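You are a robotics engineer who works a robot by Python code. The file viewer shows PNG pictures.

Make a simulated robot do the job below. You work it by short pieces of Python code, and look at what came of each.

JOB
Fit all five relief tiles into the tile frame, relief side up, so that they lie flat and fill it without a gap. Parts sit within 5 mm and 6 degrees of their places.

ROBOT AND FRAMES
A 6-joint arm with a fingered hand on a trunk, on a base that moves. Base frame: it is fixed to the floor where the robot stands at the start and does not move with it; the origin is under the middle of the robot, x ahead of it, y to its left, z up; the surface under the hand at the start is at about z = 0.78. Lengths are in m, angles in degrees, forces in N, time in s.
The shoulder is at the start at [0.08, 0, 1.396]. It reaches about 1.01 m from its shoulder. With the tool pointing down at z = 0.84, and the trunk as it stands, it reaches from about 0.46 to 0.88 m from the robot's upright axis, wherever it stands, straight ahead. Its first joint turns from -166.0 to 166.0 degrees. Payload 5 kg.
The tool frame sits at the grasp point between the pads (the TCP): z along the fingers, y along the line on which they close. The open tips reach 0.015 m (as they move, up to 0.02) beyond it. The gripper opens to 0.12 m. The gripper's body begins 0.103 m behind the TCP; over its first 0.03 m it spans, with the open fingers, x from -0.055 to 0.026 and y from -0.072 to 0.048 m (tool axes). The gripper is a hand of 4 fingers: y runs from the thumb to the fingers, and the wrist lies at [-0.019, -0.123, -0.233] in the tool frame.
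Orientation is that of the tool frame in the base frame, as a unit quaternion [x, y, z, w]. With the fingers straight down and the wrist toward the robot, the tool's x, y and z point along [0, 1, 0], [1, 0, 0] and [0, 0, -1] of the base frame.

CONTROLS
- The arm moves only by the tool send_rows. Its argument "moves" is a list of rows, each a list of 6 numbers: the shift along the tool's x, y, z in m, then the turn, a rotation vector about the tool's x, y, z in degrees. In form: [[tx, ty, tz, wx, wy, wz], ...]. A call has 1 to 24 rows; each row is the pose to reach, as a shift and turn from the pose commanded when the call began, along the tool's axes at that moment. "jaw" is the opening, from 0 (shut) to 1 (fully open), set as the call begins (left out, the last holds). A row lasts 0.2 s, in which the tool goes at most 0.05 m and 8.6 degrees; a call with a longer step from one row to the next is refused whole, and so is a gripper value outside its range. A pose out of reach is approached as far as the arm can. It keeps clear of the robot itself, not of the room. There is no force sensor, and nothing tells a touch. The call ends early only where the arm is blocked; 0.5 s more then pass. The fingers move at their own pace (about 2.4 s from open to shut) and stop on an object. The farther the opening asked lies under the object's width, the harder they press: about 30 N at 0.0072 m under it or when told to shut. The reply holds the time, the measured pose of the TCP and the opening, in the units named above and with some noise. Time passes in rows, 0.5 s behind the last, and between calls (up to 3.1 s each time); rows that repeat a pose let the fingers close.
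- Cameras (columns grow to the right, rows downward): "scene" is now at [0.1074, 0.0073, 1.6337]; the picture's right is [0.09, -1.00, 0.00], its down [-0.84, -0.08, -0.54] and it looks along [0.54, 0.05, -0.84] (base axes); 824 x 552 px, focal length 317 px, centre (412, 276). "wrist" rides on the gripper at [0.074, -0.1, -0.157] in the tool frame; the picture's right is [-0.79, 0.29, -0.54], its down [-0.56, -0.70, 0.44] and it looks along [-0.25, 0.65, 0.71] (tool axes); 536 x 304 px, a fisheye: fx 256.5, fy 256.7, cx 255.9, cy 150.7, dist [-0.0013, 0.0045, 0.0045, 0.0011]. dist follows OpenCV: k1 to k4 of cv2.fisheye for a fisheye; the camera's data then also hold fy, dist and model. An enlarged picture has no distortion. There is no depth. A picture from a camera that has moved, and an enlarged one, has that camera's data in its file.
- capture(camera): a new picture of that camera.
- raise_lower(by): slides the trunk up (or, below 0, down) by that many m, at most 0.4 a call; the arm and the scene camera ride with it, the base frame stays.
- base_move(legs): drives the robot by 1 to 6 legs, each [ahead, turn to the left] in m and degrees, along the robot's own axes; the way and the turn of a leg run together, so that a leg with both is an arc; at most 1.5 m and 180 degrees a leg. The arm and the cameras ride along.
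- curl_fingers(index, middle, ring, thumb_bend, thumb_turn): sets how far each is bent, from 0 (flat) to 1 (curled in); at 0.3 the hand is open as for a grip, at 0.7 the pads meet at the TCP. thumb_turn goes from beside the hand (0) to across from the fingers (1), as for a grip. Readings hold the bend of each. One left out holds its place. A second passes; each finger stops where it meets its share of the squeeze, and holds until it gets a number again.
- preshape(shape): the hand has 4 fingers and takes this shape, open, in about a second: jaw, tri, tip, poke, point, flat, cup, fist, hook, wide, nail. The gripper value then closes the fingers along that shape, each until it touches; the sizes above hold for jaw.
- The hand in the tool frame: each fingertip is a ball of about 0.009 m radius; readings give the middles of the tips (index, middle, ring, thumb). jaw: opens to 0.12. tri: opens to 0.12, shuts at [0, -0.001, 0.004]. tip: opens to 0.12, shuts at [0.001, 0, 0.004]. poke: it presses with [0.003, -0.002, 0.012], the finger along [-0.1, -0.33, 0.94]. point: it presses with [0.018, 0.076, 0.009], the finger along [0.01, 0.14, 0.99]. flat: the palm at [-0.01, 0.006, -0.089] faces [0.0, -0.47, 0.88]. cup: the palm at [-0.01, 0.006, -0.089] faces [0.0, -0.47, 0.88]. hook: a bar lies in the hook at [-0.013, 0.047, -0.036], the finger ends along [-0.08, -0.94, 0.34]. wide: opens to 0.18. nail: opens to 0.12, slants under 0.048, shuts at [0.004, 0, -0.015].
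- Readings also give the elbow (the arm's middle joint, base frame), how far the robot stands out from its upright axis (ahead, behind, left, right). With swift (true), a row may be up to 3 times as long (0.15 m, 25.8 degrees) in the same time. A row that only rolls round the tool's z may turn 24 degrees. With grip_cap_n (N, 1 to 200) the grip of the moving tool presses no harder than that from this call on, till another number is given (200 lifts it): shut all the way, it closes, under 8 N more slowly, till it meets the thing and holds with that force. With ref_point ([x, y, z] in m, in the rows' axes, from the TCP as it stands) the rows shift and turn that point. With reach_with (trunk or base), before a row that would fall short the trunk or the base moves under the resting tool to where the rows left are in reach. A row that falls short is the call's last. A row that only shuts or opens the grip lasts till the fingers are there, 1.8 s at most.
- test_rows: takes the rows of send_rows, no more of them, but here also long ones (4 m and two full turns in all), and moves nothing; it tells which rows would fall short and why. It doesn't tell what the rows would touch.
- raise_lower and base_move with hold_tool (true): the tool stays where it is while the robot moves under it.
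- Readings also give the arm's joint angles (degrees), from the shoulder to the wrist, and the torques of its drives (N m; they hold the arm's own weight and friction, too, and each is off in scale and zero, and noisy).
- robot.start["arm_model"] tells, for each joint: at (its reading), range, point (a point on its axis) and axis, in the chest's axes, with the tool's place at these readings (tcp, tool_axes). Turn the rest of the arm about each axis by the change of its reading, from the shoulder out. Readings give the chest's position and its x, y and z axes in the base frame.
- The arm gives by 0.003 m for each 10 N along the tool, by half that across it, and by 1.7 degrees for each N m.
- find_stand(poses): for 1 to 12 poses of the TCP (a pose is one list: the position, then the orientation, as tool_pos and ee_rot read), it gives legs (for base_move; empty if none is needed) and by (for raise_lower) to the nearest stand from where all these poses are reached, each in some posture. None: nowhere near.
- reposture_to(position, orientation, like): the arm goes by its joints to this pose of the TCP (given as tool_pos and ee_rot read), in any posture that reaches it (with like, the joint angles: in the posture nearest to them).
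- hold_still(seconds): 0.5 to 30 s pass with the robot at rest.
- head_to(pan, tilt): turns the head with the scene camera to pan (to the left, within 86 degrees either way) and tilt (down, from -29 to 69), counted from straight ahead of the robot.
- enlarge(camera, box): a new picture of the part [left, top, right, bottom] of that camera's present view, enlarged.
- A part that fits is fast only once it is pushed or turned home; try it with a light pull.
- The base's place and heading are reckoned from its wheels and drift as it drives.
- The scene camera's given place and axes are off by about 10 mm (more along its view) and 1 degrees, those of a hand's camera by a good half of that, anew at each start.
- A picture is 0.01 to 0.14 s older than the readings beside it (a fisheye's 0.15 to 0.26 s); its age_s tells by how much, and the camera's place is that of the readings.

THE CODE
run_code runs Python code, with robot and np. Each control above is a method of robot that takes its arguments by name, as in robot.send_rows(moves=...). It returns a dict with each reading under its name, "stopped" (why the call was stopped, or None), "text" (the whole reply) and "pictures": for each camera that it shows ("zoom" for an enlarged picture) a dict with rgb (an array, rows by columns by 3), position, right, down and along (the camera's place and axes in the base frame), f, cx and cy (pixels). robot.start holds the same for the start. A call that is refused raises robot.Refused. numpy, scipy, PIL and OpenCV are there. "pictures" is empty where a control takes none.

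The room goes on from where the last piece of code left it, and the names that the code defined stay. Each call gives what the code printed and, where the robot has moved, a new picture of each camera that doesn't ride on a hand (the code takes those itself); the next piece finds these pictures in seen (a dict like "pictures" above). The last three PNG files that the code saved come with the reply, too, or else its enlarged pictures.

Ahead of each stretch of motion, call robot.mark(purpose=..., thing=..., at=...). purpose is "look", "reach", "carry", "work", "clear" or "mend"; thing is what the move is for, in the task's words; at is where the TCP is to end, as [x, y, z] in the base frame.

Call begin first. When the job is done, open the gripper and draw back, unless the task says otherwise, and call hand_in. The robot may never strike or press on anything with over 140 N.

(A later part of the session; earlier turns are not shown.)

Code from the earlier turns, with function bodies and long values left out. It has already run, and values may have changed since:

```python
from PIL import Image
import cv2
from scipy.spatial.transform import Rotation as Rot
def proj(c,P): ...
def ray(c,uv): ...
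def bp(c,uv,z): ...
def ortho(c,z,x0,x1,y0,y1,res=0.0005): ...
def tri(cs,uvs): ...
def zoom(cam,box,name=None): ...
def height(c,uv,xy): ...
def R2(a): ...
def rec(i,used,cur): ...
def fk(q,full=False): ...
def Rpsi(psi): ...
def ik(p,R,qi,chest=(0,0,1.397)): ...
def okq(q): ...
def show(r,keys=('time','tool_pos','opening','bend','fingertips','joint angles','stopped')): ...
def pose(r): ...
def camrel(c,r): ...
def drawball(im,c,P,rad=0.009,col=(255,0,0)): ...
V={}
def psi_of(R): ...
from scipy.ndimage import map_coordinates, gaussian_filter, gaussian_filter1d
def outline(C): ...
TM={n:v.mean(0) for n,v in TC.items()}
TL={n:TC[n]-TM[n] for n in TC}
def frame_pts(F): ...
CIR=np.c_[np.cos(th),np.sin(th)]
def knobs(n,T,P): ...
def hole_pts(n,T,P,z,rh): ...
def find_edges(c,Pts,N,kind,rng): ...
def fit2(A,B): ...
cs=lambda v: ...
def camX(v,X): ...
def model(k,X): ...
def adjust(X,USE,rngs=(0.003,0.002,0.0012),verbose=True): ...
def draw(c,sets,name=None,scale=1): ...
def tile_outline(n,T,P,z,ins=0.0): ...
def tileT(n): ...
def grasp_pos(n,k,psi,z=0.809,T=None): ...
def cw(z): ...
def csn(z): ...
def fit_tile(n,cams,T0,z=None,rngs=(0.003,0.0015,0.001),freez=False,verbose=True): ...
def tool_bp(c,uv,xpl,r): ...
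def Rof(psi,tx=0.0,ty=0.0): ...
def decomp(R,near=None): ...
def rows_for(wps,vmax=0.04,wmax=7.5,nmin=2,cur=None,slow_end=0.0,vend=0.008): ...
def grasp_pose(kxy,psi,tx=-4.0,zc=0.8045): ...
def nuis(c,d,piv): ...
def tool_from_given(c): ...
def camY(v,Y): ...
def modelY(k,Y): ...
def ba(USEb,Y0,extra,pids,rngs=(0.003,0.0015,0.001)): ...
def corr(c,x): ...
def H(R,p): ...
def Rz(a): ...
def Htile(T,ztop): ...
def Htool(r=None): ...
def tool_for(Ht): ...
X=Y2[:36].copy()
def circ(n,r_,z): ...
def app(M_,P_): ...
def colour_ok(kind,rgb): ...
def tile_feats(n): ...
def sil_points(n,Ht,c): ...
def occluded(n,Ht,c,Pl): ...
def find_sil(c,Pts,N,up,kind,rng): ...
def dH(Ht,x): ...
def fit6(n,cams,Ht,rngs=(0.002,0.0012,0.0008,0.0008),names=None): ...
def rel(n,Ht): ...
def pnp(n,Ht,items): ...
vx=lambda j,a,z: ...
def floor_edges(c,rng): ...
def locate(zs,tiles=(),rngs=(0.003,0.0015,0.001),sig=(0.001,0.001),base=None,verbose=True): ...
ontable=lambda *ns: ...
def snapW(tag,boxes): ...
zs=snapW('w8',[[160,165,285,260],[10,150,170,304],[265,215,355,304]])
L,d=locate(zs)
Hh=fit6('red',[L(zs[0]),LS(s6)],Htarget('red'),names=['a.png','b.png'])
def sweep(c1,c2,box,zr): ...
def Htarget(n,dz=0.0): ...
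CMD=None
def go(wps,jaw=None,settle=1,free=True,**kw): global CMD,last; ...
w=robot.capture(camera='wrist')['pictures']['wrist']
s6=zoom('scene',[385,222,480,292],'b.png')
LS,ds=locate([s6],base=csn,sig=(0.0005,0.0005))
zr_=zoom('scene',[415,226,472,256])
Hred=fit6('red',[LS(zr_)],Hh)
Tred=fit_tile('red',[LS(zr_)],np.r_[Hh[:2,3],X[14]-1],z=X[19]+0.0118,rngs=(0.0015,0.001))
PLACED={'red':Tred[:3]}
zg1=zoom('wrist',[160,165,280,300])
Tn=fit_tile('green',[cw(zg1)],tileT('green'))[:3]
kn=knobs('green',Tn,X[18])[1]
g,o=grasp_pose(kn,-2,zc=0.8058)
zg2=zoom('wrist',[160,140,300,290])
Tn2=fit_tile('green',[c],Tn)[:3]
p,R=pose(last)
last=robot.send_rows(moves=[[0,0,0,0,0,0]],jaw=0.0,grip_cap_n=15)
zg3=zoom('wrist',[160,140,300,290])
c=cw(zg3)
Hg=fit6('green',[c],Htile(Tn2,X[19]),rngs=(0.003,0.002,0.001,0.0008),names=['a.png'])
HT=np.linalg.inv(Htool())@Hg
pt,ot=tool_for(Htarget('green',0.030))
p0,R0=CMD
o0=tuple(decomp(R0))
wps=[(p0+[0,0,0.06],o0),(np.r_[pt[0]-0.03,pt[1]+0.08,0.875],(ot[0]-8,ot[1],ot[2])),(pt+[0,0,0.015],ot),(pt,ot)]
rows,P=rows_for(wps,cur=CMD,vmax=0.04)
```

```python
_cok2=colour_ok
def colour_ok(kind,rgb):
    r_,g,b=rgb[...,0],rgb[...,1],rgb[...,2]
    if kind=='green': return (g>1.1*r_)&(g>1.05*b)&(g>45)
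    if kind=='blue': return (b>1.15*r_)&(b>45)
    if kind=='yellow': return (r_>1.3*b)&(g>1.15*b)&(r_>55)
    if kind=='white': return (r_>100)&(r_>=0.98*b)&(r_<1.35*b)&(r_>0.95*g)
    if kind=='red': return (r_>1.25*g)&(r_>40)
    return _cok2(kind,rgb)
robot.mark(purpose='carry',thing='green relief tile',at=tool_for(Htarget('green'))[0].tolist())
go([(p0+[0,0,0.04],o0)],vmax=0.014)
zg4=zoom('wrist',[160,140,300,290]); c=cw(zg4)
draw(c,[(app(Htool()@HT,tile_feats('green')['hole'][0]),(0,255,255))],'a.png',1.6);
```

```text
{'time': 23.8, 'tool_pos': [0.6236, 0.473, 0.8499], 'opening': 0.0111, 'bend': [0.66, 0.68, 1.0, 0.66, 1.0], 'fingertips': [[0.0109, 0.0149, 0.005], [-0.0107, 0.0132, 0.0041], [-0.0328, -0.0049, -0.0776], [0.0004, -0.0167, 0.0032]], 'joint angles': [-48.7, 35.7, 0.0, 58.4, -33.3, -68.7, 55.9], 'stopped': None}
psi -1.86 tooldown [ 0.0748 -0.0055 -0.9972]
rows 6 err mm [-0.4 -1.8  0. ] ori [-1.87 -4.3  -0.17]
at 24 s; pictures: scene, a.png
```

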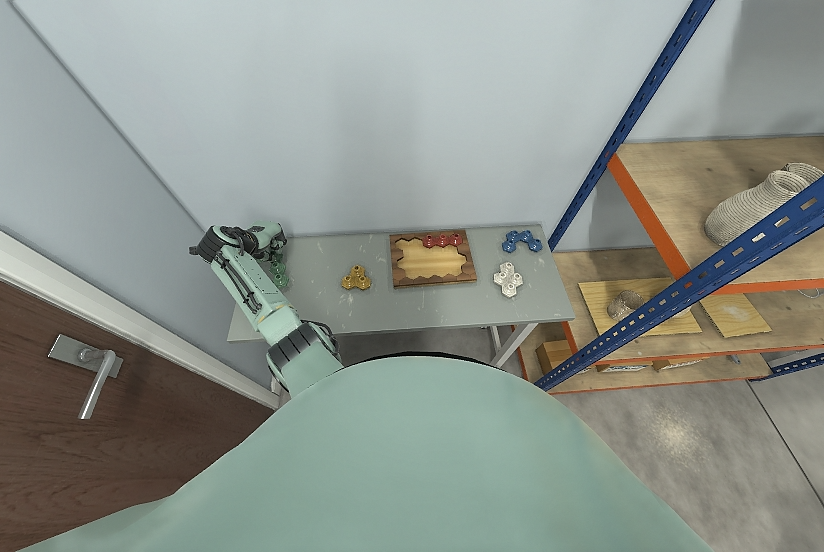

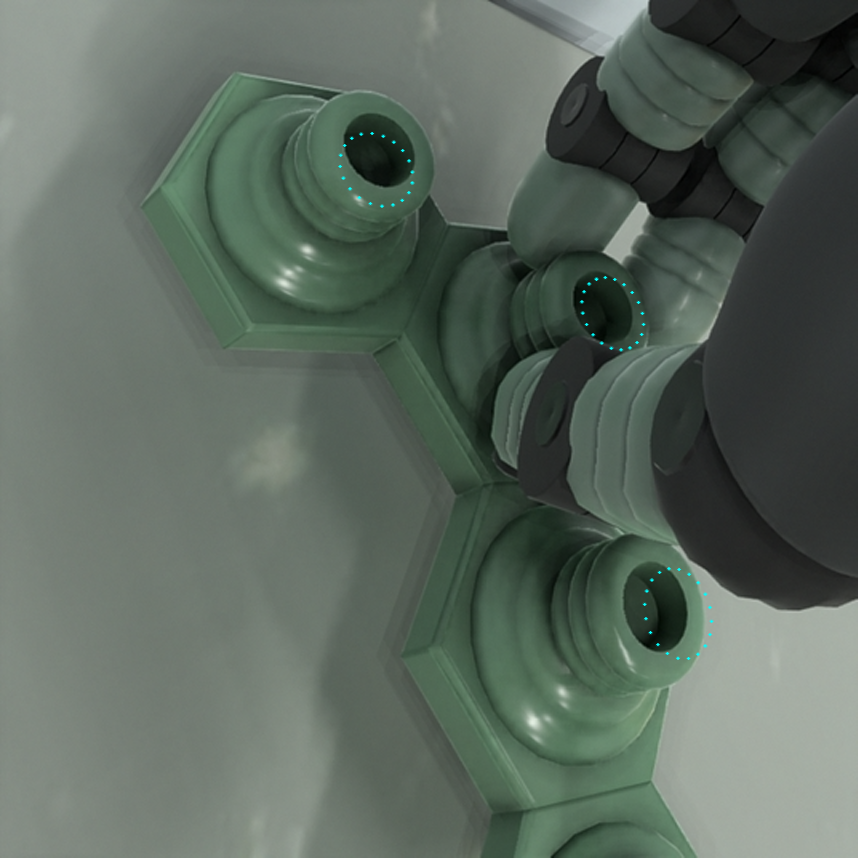

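```python
k3=lambda n,j:[*(TL[n][j]*X[18]),0]
Hg=pnp('green',Htool()@HT,[(c,k3('green',0),(379/1.6,150/1.6)),(c,k3('green',1),(603/1.6,308/1.6)),(c,k3('green',2),(655/1.6,606/1.6))])
Hg=fit6('green',[c],Hg,rngs=(0.003,0.002,0.001,0.0008),names=['a.png']); print(Hg[:3,3],Rot.from_matrix(Hg[:3,:3]).as_euler('xyz',degrees=True).round(2))
HT=np.linalg.inv(Htool())@Hg
pt,ot=tool_for(Htarget('green',0.016)); print(pt,ot)
p0,R0=CMD; o0=tuple(decomp(R0))
wps=[(p0+[0.005,-0.06,0.022],(o0[0]+10,o0[1],o0[2])),(np.r_[pt[0]-0.035,pt[1]+0.05,0.872],(ot[0]-6,ot[1],ot[2])),(pt+[-0.002,0,0.025],ot),(pt,ot)]
rows,P=rows_for(wps,cur=CMD,vmax=0.04,slow_end=0.008); print(P.round(3)); print(robot.test_rows(moves=rows)['text'])
for w_ in P[-6:]: rel('green',H(Rof(*w_[3:]),w_[:3])@HT)
```

```text
pnp res 0.1
fit6 n [57, 53] med mm 0.07
[0.59663527 0.46957856 0.84844622] [  1.96   2.18 -61.98]
[0.71851337 0.0232023  0.83888743] (np.float64(71.75096317456922), np.float64(-3.678129009976045), np.float64(-3.0416347684479845))
[[ 0.625  0.462  0.854  0.007 -4.299 -0.173]
 [ 0.628  0.428  0.865  5.714 -4.289 -0.217]
 [ 0.633  0.39   0.869 12.099 -4.24  -0.447]
 [ 0.639  0.352  0.87  18.516 -4.179 -0.726]
 [ 0.645  0.314  0.871 24.94  -4.115 -1.023]
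 [ 0.651  0.276  0.872 31.368 -4.048 -1.332]
 [ 0.657  0.238  0.872 37.796 -3.979 -1.65 ]
 [ 0.663  0.2    0.872 44.197 -3.911 -1.966]
 [ 0.67   0.162  0.872 50.541 -3.844 -2.274]
 [ 0.677  0.125  0.871 56.799 -3.78  -2.569]
 [ 0.686  0.087  0.87  62.875 -3.722 -2.84 ]
 [ 0.698  0.051  0.868 68.417 -3.678 -3.042]
 [ 0.714  0.028  0.86  71.23  -3.678 -3.042]
 [ 0.718  0.023  0.849 71.751 -3.678 -3.042]
 [ 0.718  0.023  0.841 71.751 -3.678 -3.042]
 [ 0.719  0.023  0.839 71.751 -3.678 -3.042]]
every row is in reach
fingertips at the last pose, as now bent (base frame): [[0.712, 0.042, 0.833], [0.732, 0.033, 0.835], [0.741, 0.005, 0.916], [0.712, 0.009, 0.833]]
green vs place: rot(x,y,z) deg [ 0.15  0.14 -8.87] cell bottoms (far,left,up) mm [[-14.9, 75.0, 47.7], [-18.7, 69.3, 47.5], [-25.5, 69.9, 47.4], [-32.3, 70.4, 47.3]]
green vs place: rot(x,y,z) deg [ 0.   -0.   -3.33] cell bottoms (far,left,up) mm [[-12.9, 33.5, 45.5], [-14.3, 31.3, 45.5], [-16.8, 31.3, 45.5], [-19.4, 31.4, 45.5]]
green vs place: rot(x,y,z) deg [ 0.   -0.   -0.52] cell bottoms (far,left,up) mm [[-3.4, 5.5, 37.5], [-3.6, 5.2, 37.5], [-4.0, 5.2, 37.5], [-4.4, 5.2, 37.5]]
green vs place: rot(x,y,z) deg [ 0. -0.  0.] cell bottoms (far,left,up) mm [[-0.8, 0.2, 25.7], [-0.8, 0.2, 25.7], [-0.8, 0.2, 25.7], [-0.8, 0.2, 25.7]]
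green vs place: rot(x,y,z) deg [ 0. -0.  0.] cell bottoms (far,left,up) mm [[-0.2, 0.0, 18.4], [-0.2, 0.0, 18.4], [-0.2, 0.0, 18.4], [-0.2, 0.0, 18.4]]
green vs place: rot(x,y,z) deg [ 0. -0.  0.] cell bottoms (far,left,up) mm [[0.0, -0.0, 16.0], [0.0, -0.0, 16.0], [-0.0, -0.0, 16.0], [-0.0, -0.0, 16.0]]
at 24 s; pictures: scene, a.png
```

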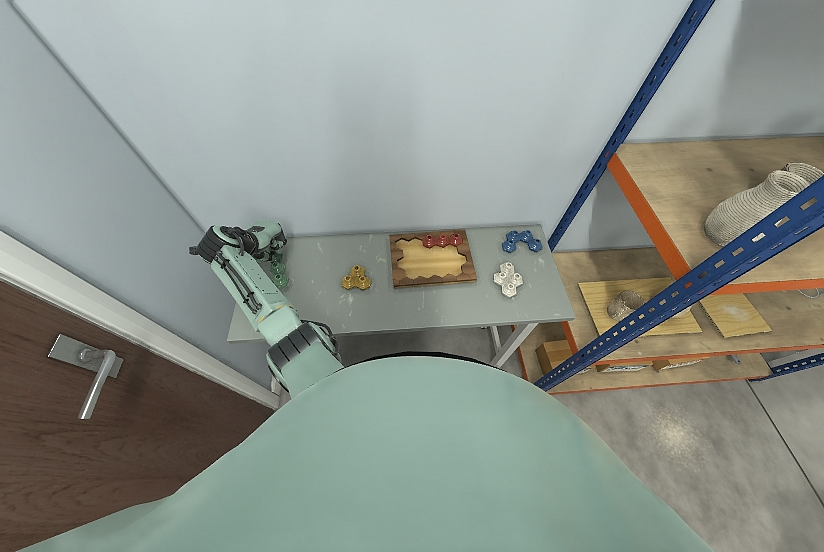

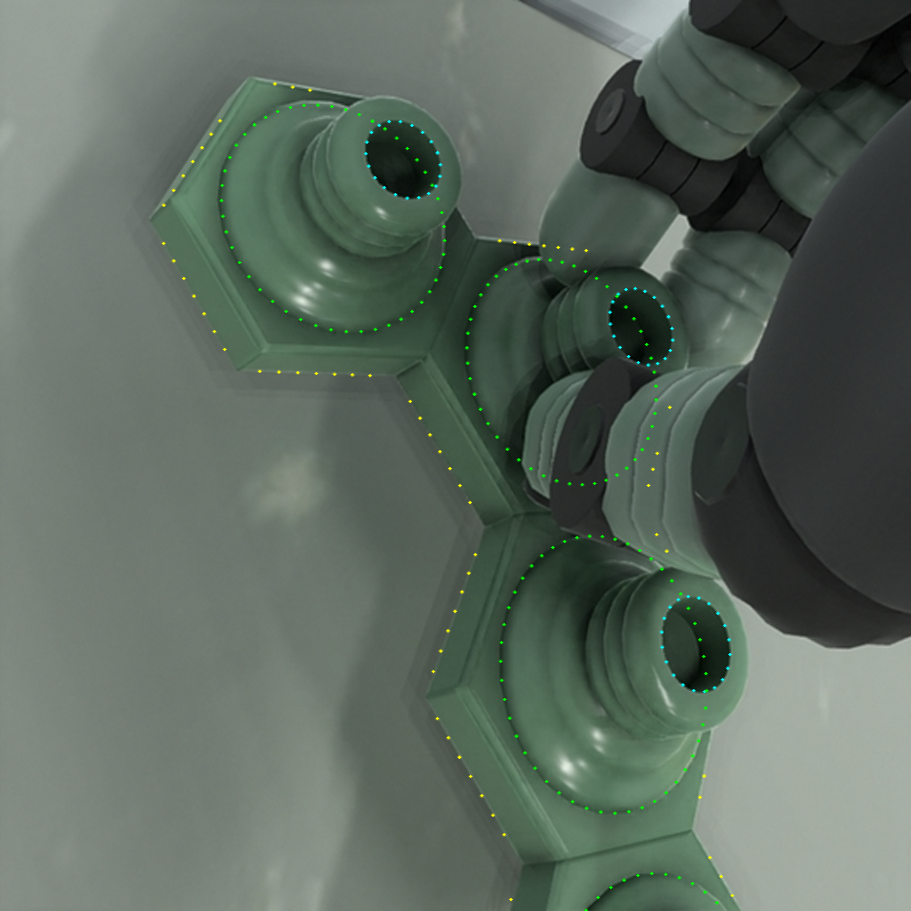

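```python
go(wps,vmax=0.04,slow_end=0.008)
def inframe(): return [(n,T,X[19]+0.0118) for n,T in PLACED.items()]
def check(n,tag,boxT,boxes,sbox=[385,222,480,292],rngs=(0.003,0.002,0.001,0.0008),usescene=True):
    global Hh,L,LS,zs,s6
    zs=snapW(tag,[boxT]+boxes); s6=zoom('scene',sbox)
    L,d=locate(zs,tiles=inframe()); LS,ds=locate([s6],base=csn,sig=(0.0005,0.0005),tiles=inframe())
    H0=H(Rot.from_rotvec(d[3:]).as_matrix(),[0,0,0]); Hp=Htool()@HT; Hp[:3,3]+=d[:3]
    Hh=fit6(n,[L(zs[0])]+([LS(s6)] if usescene else []),Hp,rngs=rngs,names=['a.png','b.png']); rel(n,Hh)
    Image.fromarray(cv2.resize(robot.capture(camera='wrist')['pictures']['wrist']['rgb'],None,fx=2,fy=2)).save('c.png')
check('green','w10',[160,140,300,290],[[70,60,220,200],[30,160,180,304],[170,60,290,170]])
```

```text
{'time': 27.5, 'tool_pos': [0.7178, 0.0238, 0.8369], 'opening': 0.0104, 'bend': [0.66, 0.68, 1.0, 0.66, 1.0], 'fingertips': [[0.0109, 0.0149, 0.005], [-0.0111, 0.0126, 0.0042], [-0.0328, -0.0049, -0.0776], [0.0004, -0.0167, 0.0032]], 'joint angles': [10.4, 35.7, 0.0, 56.4, 40.2, -84.2, -84.0], 'stopped': None}
psi 71.54 tooldown [ 0.0665  0.0479 -0.9966]
rows 17 err mm [-0.7  0.6 -2. ] ori [71.45 -3.82 -2.75]
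locate [ 1.36 -1.13 -0.22] [-0.04  0.   -0.09] n [11, 20, 21, 26, 22, 15, 30, 34, 23] med 0.06
locate [ 0.18 -0.04 -0.14] [ 0.01  0.02 -0.01] n [74, 37, 70] med 0.05
fit6 n [20, 21, 28, 34] med mm 0.15
green vs place: rot(x,y,z) deg [0.82 0.5  0.43] cell bottoms (far,left,up) mm [[-0.8, 2.0, 16.2], [-0.7, 2.3, 15.5], [-0.3, 2.3, 14.9], [-0.0, 2.3, 14.3]]
at 27 s; pictures: scene, a.png, b.png, c.png
```

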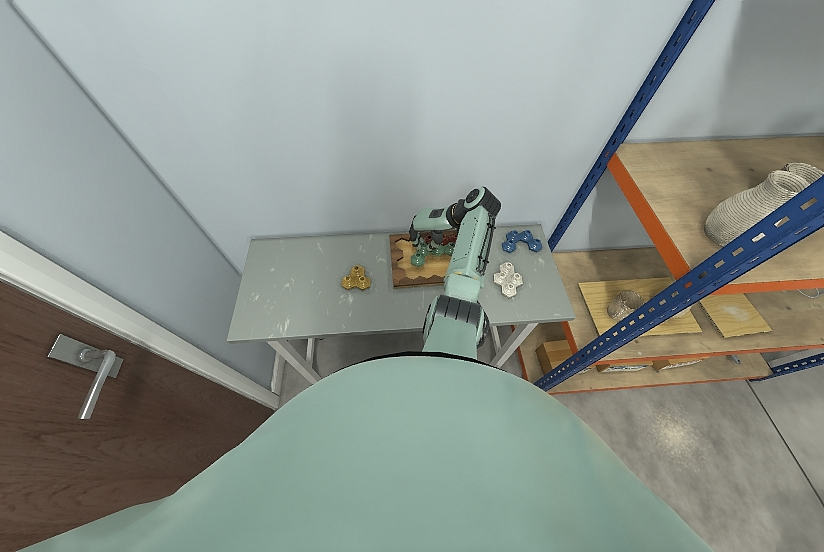

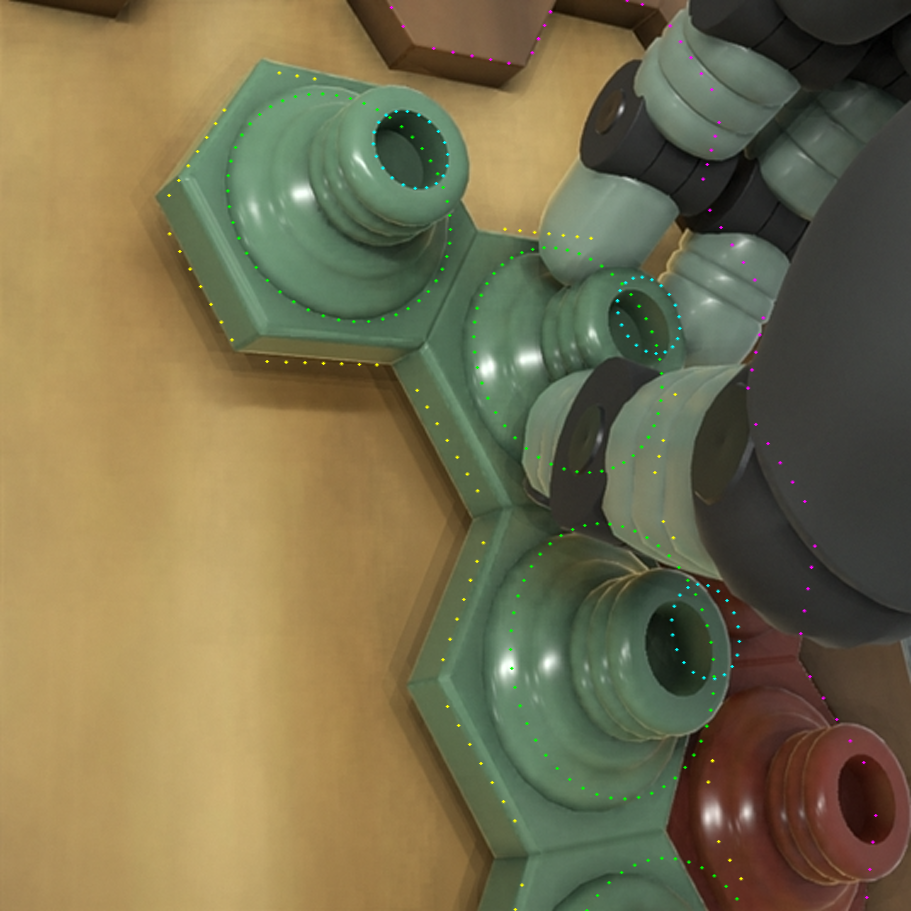

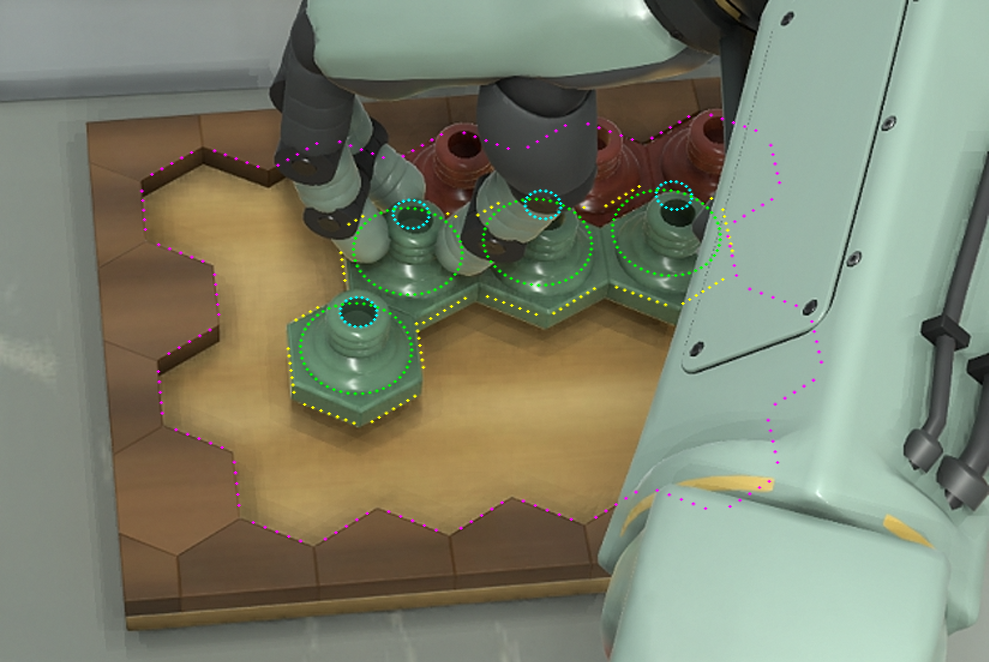

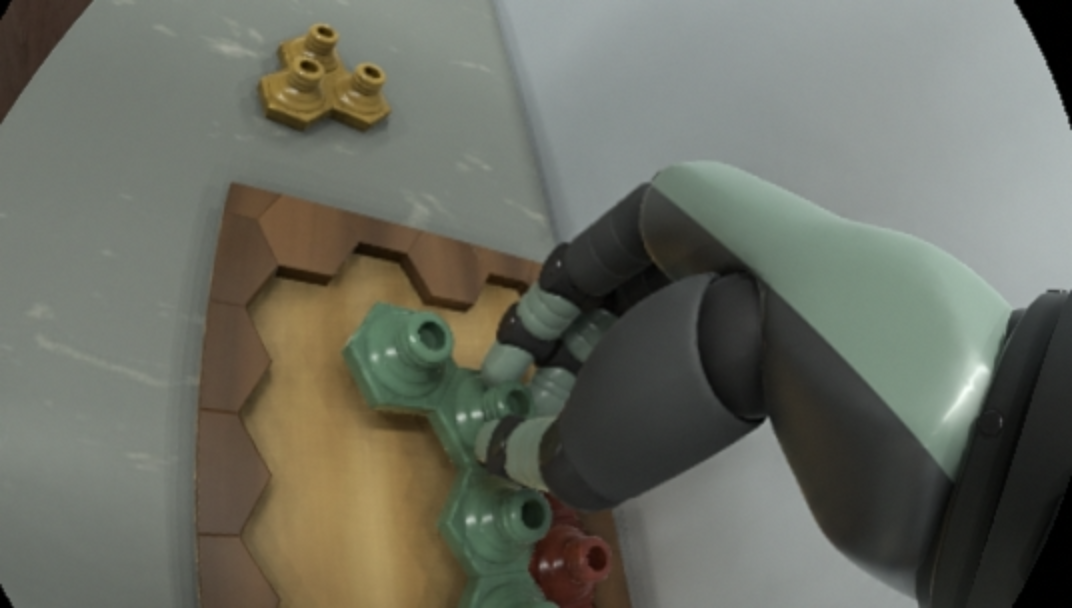

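```python
def search_holes(n,c,Ht,rad=0.008,skip=()):
    img=c['rgb'].astype(float); g=gaussian_filter(np.log(img.mean(2)+10),0.8); Hh_,W_=g.shape; out=[]
    for j in range(len(TL[n])):
        if j in skip: continue
        k=np.array(k3(n,j)); u0=proj(c,app(Ht,k[None]))[0]
        ring=lambda r_: proj(c,app(Ht,k+np.c_[CIR*r_,np.zeros(20)]))-u0
        ri,ro=ring(X[20]-0.0011),ring(X[20]+0.0012); sc=np.linalg.norm(ro,axis=1).max()/(X[20]+0.0012)
        st_=max(1,sc*0.0003); o=np.arange(-rad*sc,rad*sc,st_); U=u0+np.stack(np.meshgrid(o,o),-1).reshape(-1,2)
        f=lambda R_: map_coordinates(g,[(U[:,None]+R_)[...,1],(U[:,None]+R_)[...,0]],order=1,cval=np.nan)
        D=np.nan_to_num(f(ro)-f(ri),nan=-1); s_=np.percentile(D,20,axis=1); b=s_.argmax()
        if s_[b]>0.12:
            q=np.round(U[b]+ro).astype(int).clip(0,[W_-1,Hh_-1])
            if colour_ok(n,img[q[:,1],q[:,0]]).mean()>0.55: out.append((c,k.tolist(),U[b]))
    return out
def track(n,cams,Hp,names=None,skip=()):
    it=[search_holes(n,c,Hp,skip=skip) for c in cams]; print('holes',[len(i) for i in it])
    H1=pnp(n,Hp,sum(it,[]))
    return fit6(n,cams,H1,rngs=(0.0015,0.001,0.0008,0.0008),names=names)
Hh=track('green',[L(zs[0]),LS(s6)],Htool()@HT,names=['a.png','b.png']); rel('green',Hh)
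D=np.linalg.inv(Htool())@Hh@np.linalg.inv(HT); print('change in hand (tool axes)',Rot.from_matrix(D[:3,:3]).as_rotvec(degrees=True).round(2))
```

```text
holes [3, 3]
pnp res 3.0
fit6 n [57, 11, 58, 23] med mm 0.09
green vs place: rot(x,y,z) deg [ 2.47  2.2  -1.61] cell bottoms (far,left,up) mm [[-1.7, 2.8, 16.2], [-2.4, 1.8, 13.7], [-3.7, 1.8, 11.9], [-5.0, 1.9, 10.0]]
change in hand (tool axes) [-0.83  2.74  1.55]
at 27 s; pictures: a.png, b.png
```

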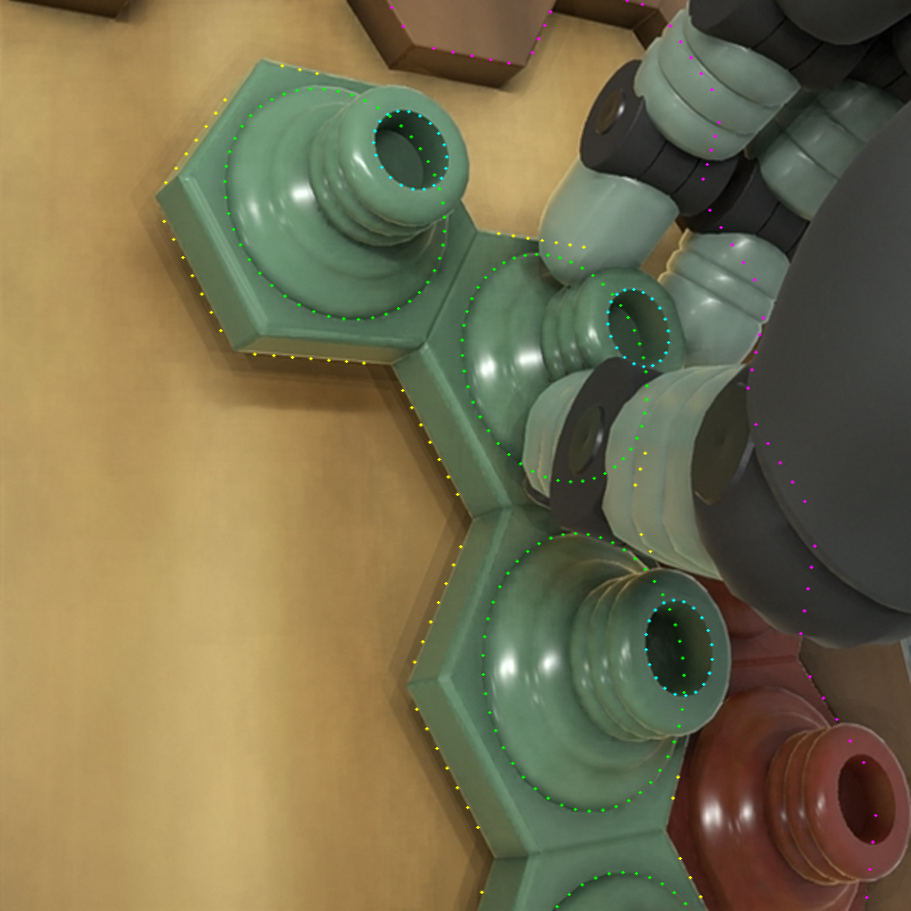

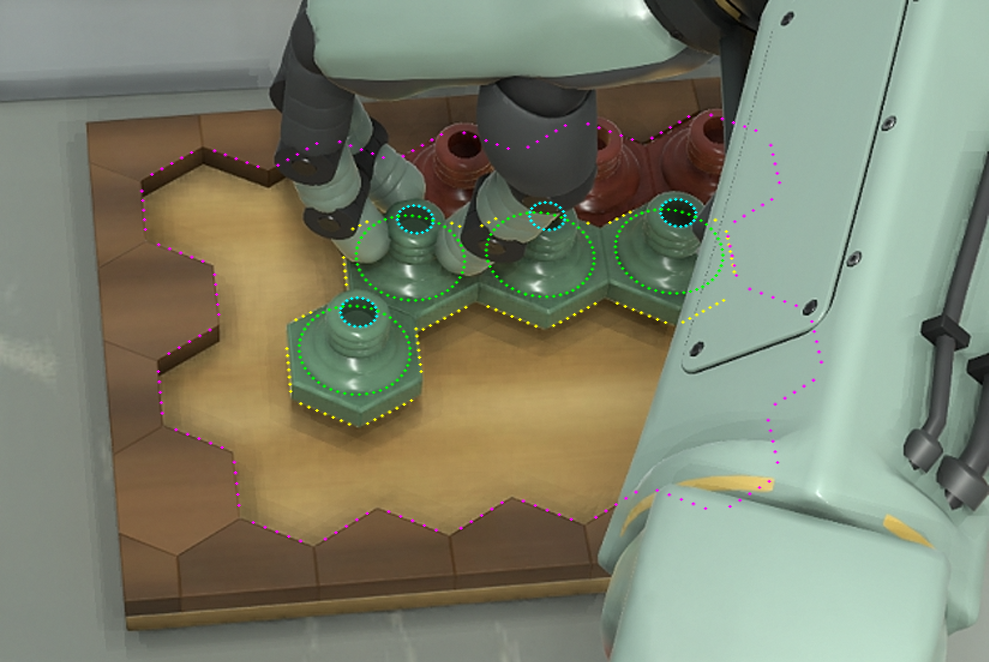

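```python
HT=np.linalg.inv(Htool())@Hh
def Hoff(n,dx=0,dy=0,dz=0,da=0): return Htarget(n,dz)@H(Rz(da),[dx,dy,0])
p1,o1=tool_for(Hoff('green',-0.0012,0.0008,0.008,-0.2)); p2,o2=tool_for(Hoff('green',0,0,0.0))
go([(p1,o1),(p2,o2)],vmax=0.005,wmax=2,free=False)
def check(n,tag,boxT,boxes,sbox=[385,222,480,292],usescene=True,Hp=None,skip=()):
    global Hh,L,LS,zs,s6
    zs=snapW(tag,[boxT]+boxes); s6=zoom('scene',sbox)
    L,d=locate(zs,tiles=inframe()); LS,ds=locate([s6],base=csn,sig=(0.0005,0.0005),tiles=inframe())
    if Hp is None: Hp=Htool()@HT
    Hh=track(n,[L(zs[0])]+([LS(s6)] if usescene else []),Hp,names=['a.png','b.png'],skip=skip); rel(n,Hh)
BG=[[70,60,220,200],[30,160,180,304],[170,60,290,170]]
check('green','w11',[160,140,300,290],BG)
```

```text
{'time': 28.7, 'tool_pos': [0.7175, 0.0236, 0.8229], 'opening': 0.0104, 'bend': [0.66, 0.68, 1.0, 0.66, 1.0], 'fingertips': [[0.0109, 0.0149, 0.005], [-0.0111, 0.0126, 0.0042], [-0.0328, -0.0049, -0.0776], [0.0004, -0.0167, 0.0032]], 'joint angles': [9.9, 34.6, 0.0, 56.5, 39.2, -81.8, -87.4], 'stopped': None}
psi 73.09 tooldown [ 0.1137  0.0173 -0.9934]
rows 6 err mm [-1.6 -0.1 -0.4] ori [72.94 -2.86 -5.95]
locate [ 1.32 -0.39  0.33] [-0.06 -0.01 -0.15] n [7, 12, 20, 27, 25, 5, 22, 29, 23] med 0.06
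locate [ 0.11 -0.05 -0.1 ] [ 0.    0.02 -0.01] n [75, 24, 68] med 0.05
holes [3, 3]
pnp res 2.1
fit6 n [46, 7, 59, 35] med mm 0.17
green vs place: rot(x,y,z) deg [-0.06 -0.26 -0.71] cell bottoms (far,left,up) mm [[0.2, 0.8, 0.6], [-0.1, 0.3, 0.8], [-0.7, 0.3, 0.8], [-1.2, 0.3, 0.9]]
at 29 s; pictures: scene, a.png, b.png
```

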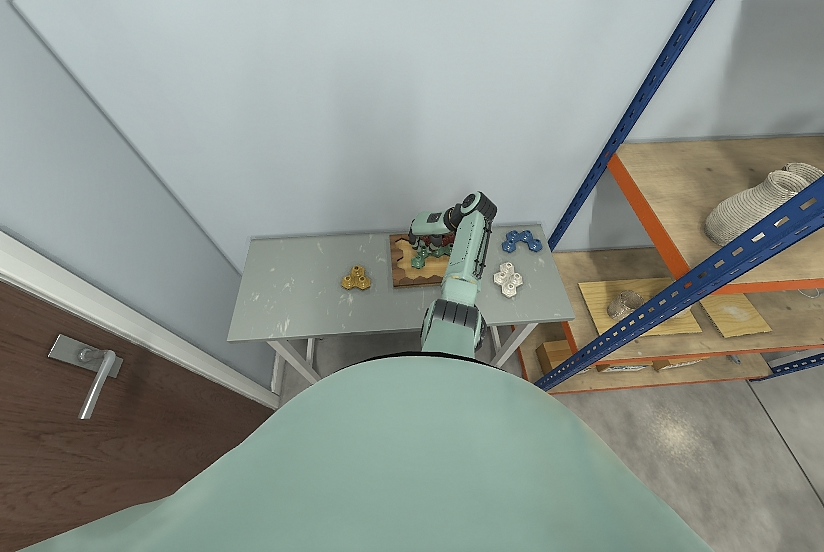

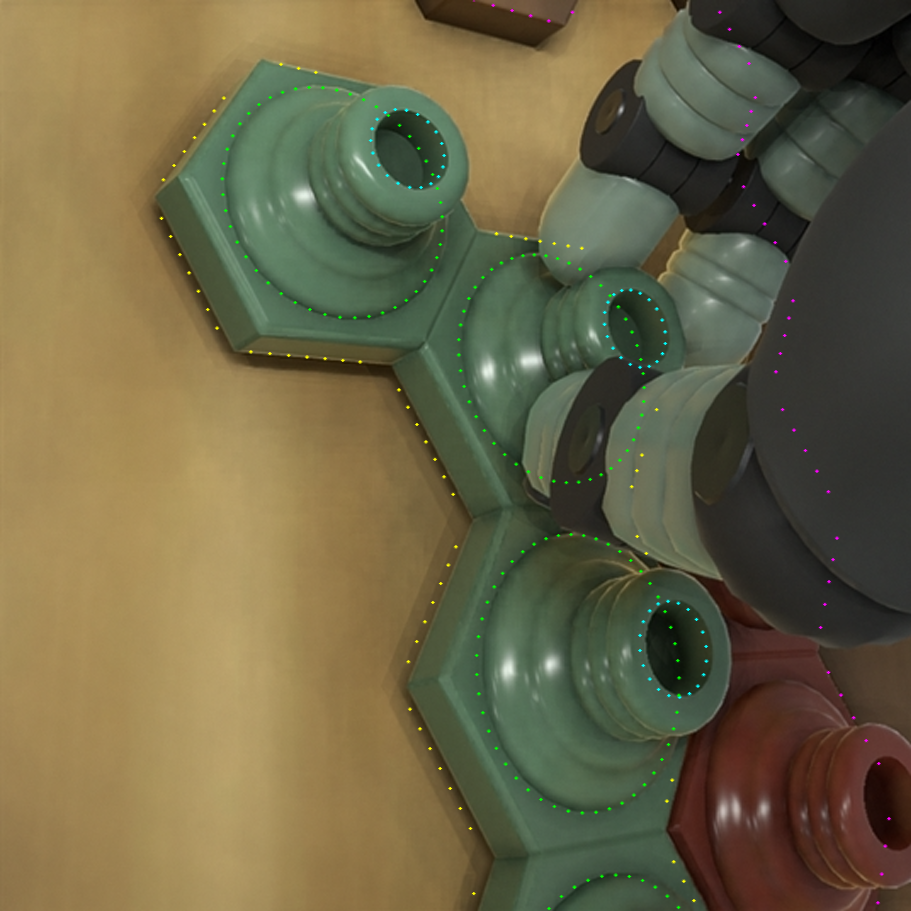

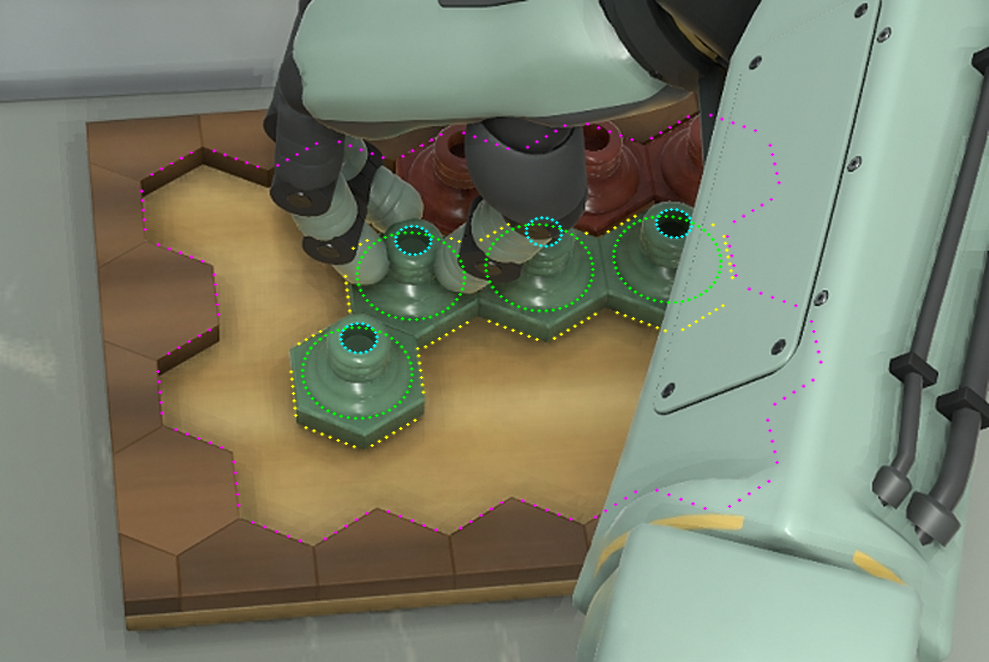

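```python
Ha=track('green',[L(zs[0])],Hh); rel('green',Ha)
Lx,dx_=locate(zs); Ha=track('green',[Lx(zs[0])],Hh); rel('green',Ha)
sz=zoom('scene',[405,236,460,273])
for dz in (0,0.001):
    T_=fit_tile('green',[LS(sz)],np.r_[Hh[:2,3],X[14]-0.7],z=X[19]+0.0118+dz,rngs=(0.0015,0.001)); rel('green',Htile(T_,T_[3]))
draw(L(zs[2]),[(frame_pts(X[12:18])[0],(0,255,255))],'a.png',1.5); draw(L(zs[1]),[(frame_pts(X[12:18])[0],(0,255,255))],'b.png',1.5)
zr_=zoom('wrist',[250,235,335,304]); draw(L(zr_),[(hole_pts('red',PLACED['red'],X[18],X[19]+0.0118,X[20])[0],(0,255,255)),(app(Ha,tile_feats('green')['hole'][0]),(255,255,0))],'c.png',1.5);
```

```text
holes [3]
pnp res 0.2
fit6 n [57, 15] med mm 0.04
green vs place: rot(x,y,z) deg [-0.1  -0.34 -0.38] cell bottoms (far,left,up) mm [[0.8, 0.6, 0.7], [0.6, 0.4, 1.0], [0.3, 0.4, 1.0], [0.0, 0.4, 1.1]]
locate [ 1.25 -0.22 -0.1 ] [ 0.03 -0.02 -0.23] n [6, 20, 27, 23, 5, 26, 27, 24] med 0.08
holes [3]
pnp res 0.2
fit6 n [57, 15] med mm 0.04
green vs place: rot(x,y,z) deg [-0.02 -0.36 -0.46] cell bottoms (far,left,up) mm [[0.8, 0.9, 0.3], [0.6, 0.6, 0.5], [0.3, 0.6, 0.5], [-0.1, 0.6, 0.6]]
green [ 0.714  -0.0033 10.8658  0.8219] n [[20, 20, 5, 20]] med mm 0.07
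green vs place: rot(x,y,z) deg [ 0.    0.   -0.63] cell bottoms (far,left,up) mm [[0.4, 0.7, 0.0], [0.2, 0.3, 0.0], [-0.3, 0.3, 0.0], [-0.8, 0.3, 0.0]]
green [ 0.7133 -0.0033 10.8662  0.8229] n [[20, 20, 5, 20]] med mm 0.05
green vs place: rot(x,y,z) deg [ 0.    0.   -0.63] cell bottoms (far,left,up) mm [[-0.3, 0.8, 1.0], [-0.5, 0.4, 1.0], [-1.0, 0.4, 1.0], [-1.5, 0.4, 1.0]]
at 29 s; pictures: a.png, b.png, c.png
```

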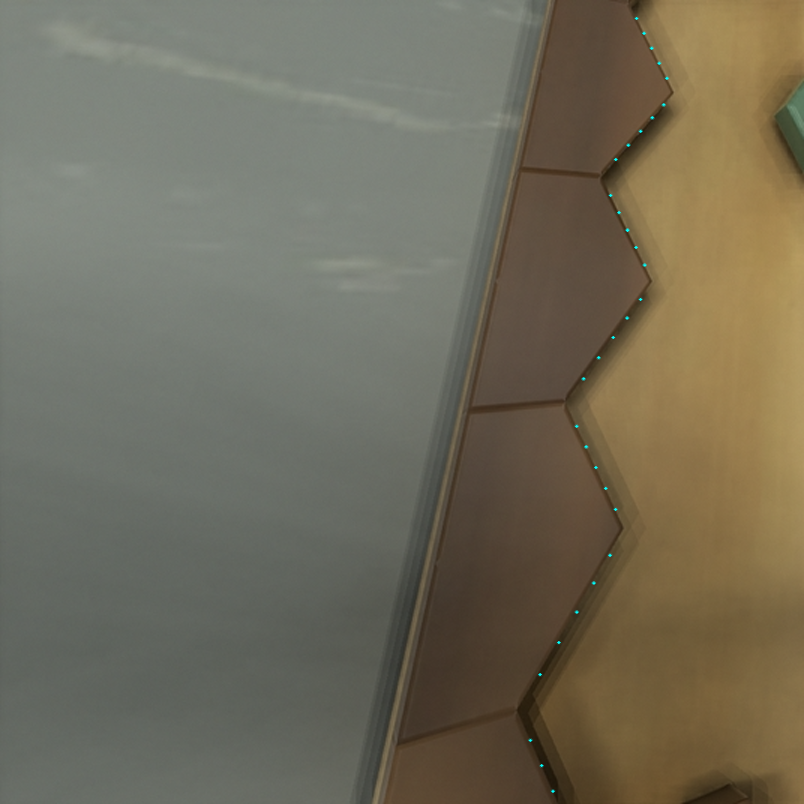

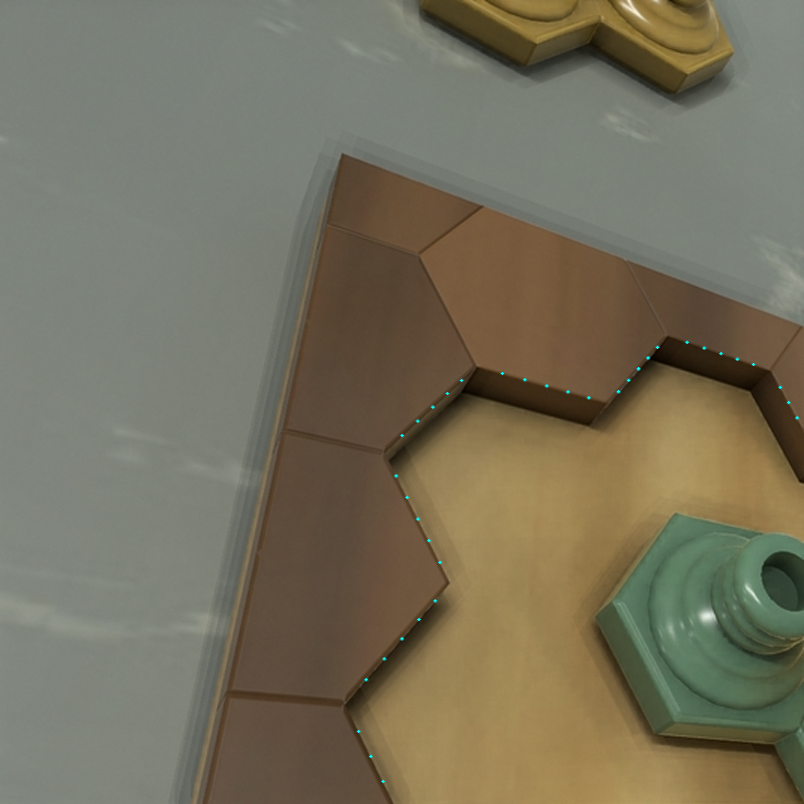

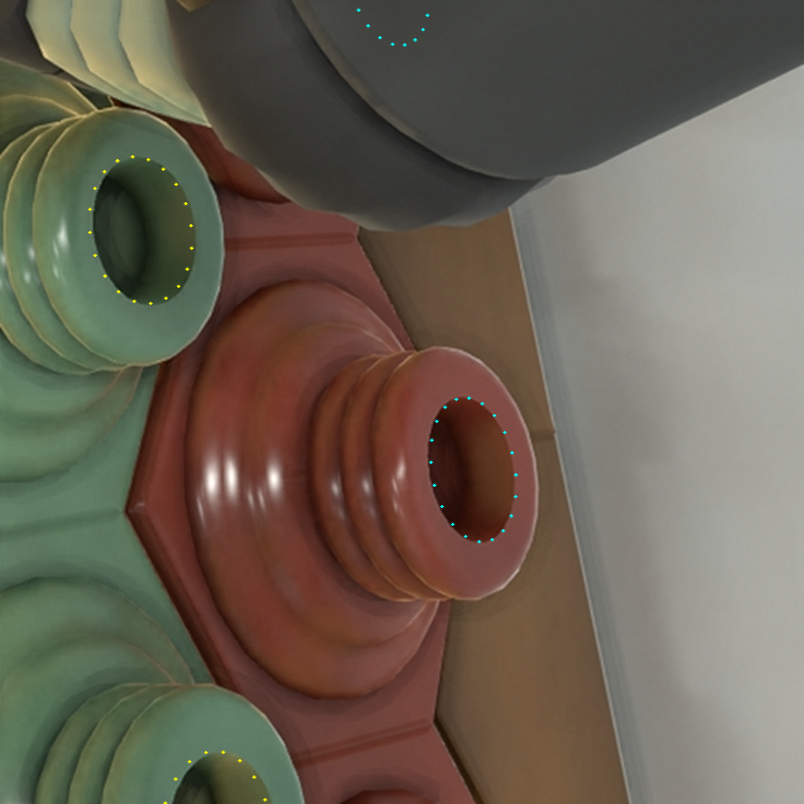

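```python
p0,R0=CMD; o0=tuple(decomp(R0))
robot.mark(purpose='clear',thing='green relief tile',at=(p0+[0,0,0.05]).tolist())
last=robot.send_rows(moves=[[0,0,0,0,0,0]],jaw=0.25); show(last)
GP=np.array([0.0005,0.0005,0.0043])
print(knobs('yellow',tileT('yellow'),X[18]))
kn=knobs('yellow',tileT('yellow'),X[18])[0]; g,o=grasp_pose(kn,29,zc=0.8058)
wps=[(p0+[0,0,0.055],o0),(g+[0.02,-0.06,0.06],(36,-4,-1)),(g+[0,0,0.028],o)]
rows,P=rows_for(wps,cur=CMD,vmax=0.04); print(P.round(3)); t=robot.test_rows(moves=rows)['text']; print(t); assert t.startswith('every row')
robot.mark(purpose='reach',thing='yellow relief tile',at=g.tolist())
go(wps)
zy1=zoom('wrist',[160,150,310,300]); c=cw(zy1)
Tn=fit_tile('yellow',[c],tileT('yellow'))[:3]; print(Tn-tileT('yellow'))
draw(c,[(hole_pts('yellow',Tn,X[18],X[19],X[20])[0],(0,255,255))],'a.png',1.5)
def survey(names,name='b.png'):
    global LS
    s6=zoom('scene',[385,222,480,292],name); LS,ds=locate([s6],base=csn,sig=(0.0005,0.0005))
    for n in names:
        T0_=PLACED.get(n,np.r_[Htarget(n)[:2,3],X[14]])
        T_=fit_tile(n,[LS(s6)],T0_,z=X[19]+0.0118,rngs=(0.002,0.001,0.001)); rel(n,Htile(T_,T_[3])); PLACED[n]=T_[:3]
survey(['red','green'])
```

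```text
{'time': 30.2, 'tool_pos': [0.7176, 0.0235, 0.8228], 'opening': 0.0296, 'bend': [0.59, 0.6, 0.96, 0.6, 1.0], 'fingertips': [[0.0107, 0.0249, 0.0049], [-0.0103, 0.0243, 0.005], [-0.0336, -0.0076, -0.0673], [-0.0005, -0.0265, 0.004]], 'joint angles': [9.8, 34.6, 0.0, 56.6, 39.1, -81.7, -87.4], 'stopped': None}
psi 73.22 tooldown [ 0.1133  0.0154 -0.9934]
[[0.58608026 0.24539973]
 [0.62578591 0.22600711]
 [0.58913858 0.20131731]]
[[ 0.719  0.024  0.835 73.192 -2.731 -5.868]
 [ 0.714  0.031  0.865 71.553 -2.787 -5.653]
 [ 0.694  0.059  0.873 65.074 -3.008 -4.805]
 [ 0.674  0.088  0.875 58.424 -3.235 -3.935]
 [ 0.654  0.116  0.874 51.774 -3.461 -3.064]
 [ 0.634  0.146  0.871 45.203 -3.676 -2.201]
 [ 0.615  0.176  0.866 38.968 -3.864 -1.376]
 [ 0.599  0.207  0.858 33.559 -3.991 -0.648]
 [ 0.589  0.235  0.843 30.105 -4.    -0.158]
 [ 0.586  0.245  0.838 29.    -4.     0.   ]]
every row is in reach
fingertips at the last pose, as now bent (base frame): [[0.601, 0.266, 0.835], [0.611, 0.246, 0.835], [0.589, 0.209, 0.905], [0.562, 0.232, 0.832]]
{'time': 32.6, 'tool_pos': [0.5841, 0.2455, 0.8378], 'opening': 0.0296, 'bend': [0.59, 0.6, 0.95, 0.6, 1.0], 'fingertips': [[0.0105, 0.0237, 0.0061], [-0.0103, 0.0243, 0.005], [-0.0334, -0.0074, -0.0652], [-0.0005, -0.0265, 0.004]], 'joint angles': [-22.4, 7.0, 0.0, 100.6, 4.5, -66.6, -6.8], 'stopped': None}
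psi 28.92 tooldown [ 0.0669  0.0348 -0.9972]
rows 11 err mm [-1.5  0.9 -0.3] ori [28.92 -4.32 -0.11]
yellow [ 0.5996  0.2242 63.4331  0.8101] n [[6, 2, 1]] med mm 0.07
[-0.0007525  -0.00007794 -0.53560885]
locate [ 0.18  0.01 -0.31] [ 0.01  0.02 -0.  ] n [133, 110] med 0.06
red [ 0.769  -0.0321 10.3397  0.8219] n [[20, 20, 20]] med mm 0.03
red vs place: rot(x,y,z) deg [ 0.    0.   -1.16] cell bottoms (far,left,up) mm [[1.1, -0.1, 0.0], [0.2, -0.1, 0.0], [-0.7, -0.1, 0.0]]
green [ 0.7142 -0.0034 10.9981  0.8219] n [[20, 20, 20, 20]] med mm 0.03
green vs place: rot(x,y,z) deg [ 0.   0.  -0.5] cell bottoms (far,left,up) mm [[0.5, 0.5, 0.0], [0.3, 0.2, 0.0], [-0.0, 0.2, 0.0], [-0.4, 0.2, 0.0]]
at 33 s; pictures: scene, a.png, b.png
```

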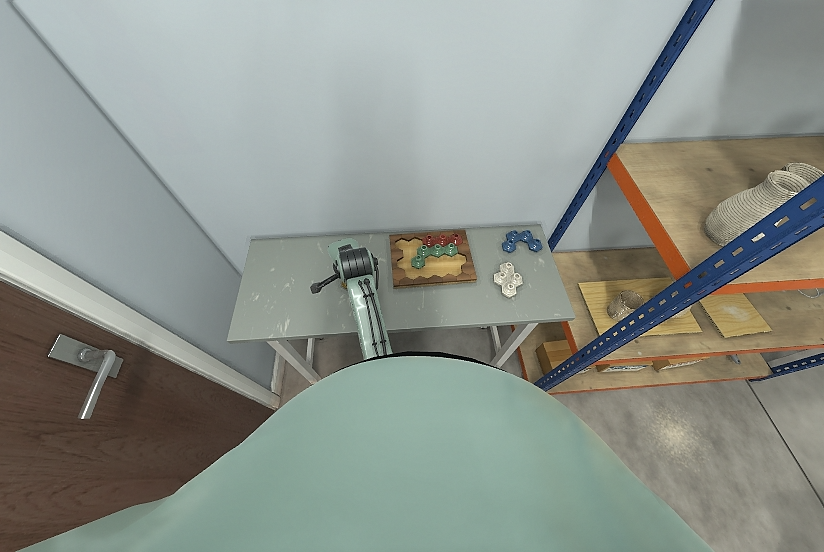

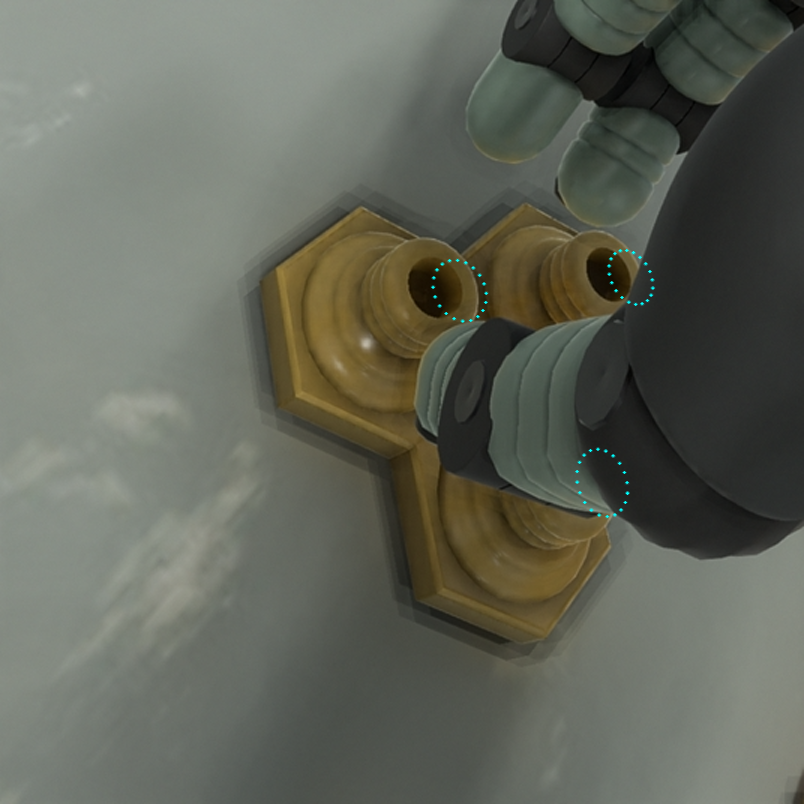

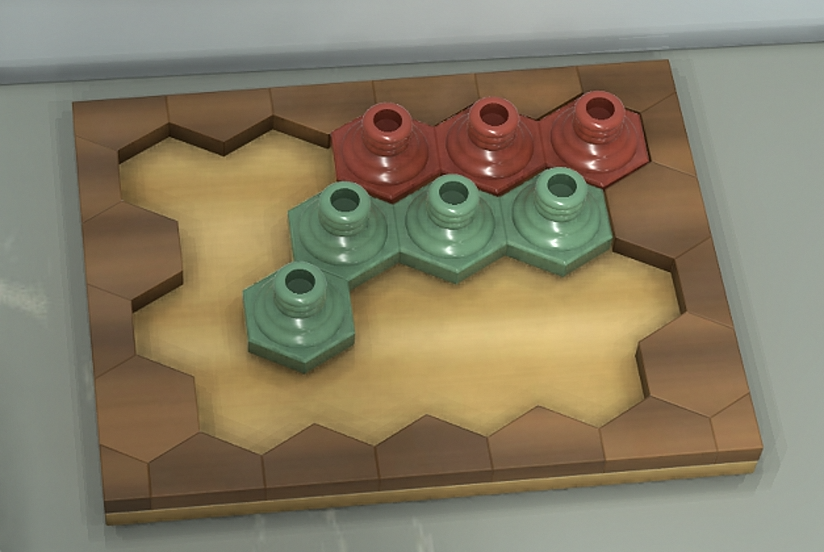

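```python
w=robot.capture(camera='wrist')['pictures']['wrist']; print(w['age_s'])
draw(cw(w),[(model('frame',X)[0],(0,255,255)),(model('yellow',X)[0],(0,255,255))],'a.png',2)
Hy=track('yellow',[c],Htile(tileT('yellow'),X[19]),names=['b.png']); print(Hy[:3,3],Rot.from_matrix(Hy[:3,:3]).as_euler('xyz',degrees=True).round(2),tileT('yellow'))
p,R=pose(last); print(tool_from_given(zy1)[0],p,decomp(tool_from_given(zy1)[1]))
```

```text
0.229
holes [2]
pnp res 0.2
fit6 n [36, 52] med mm 0.06
[0.59830444 0.22719024 0.80613645] [-0.35  0.03 63.24] [ 0.60033492  0.22424138 63.96867138]
[0.58579847 0.2441396  0.83844626] [0.5841 0.2455 0.8378] [28.87211063 -4.28087514 -0.1380744 ]
at 33 s; pictures: a.png, b.png
```

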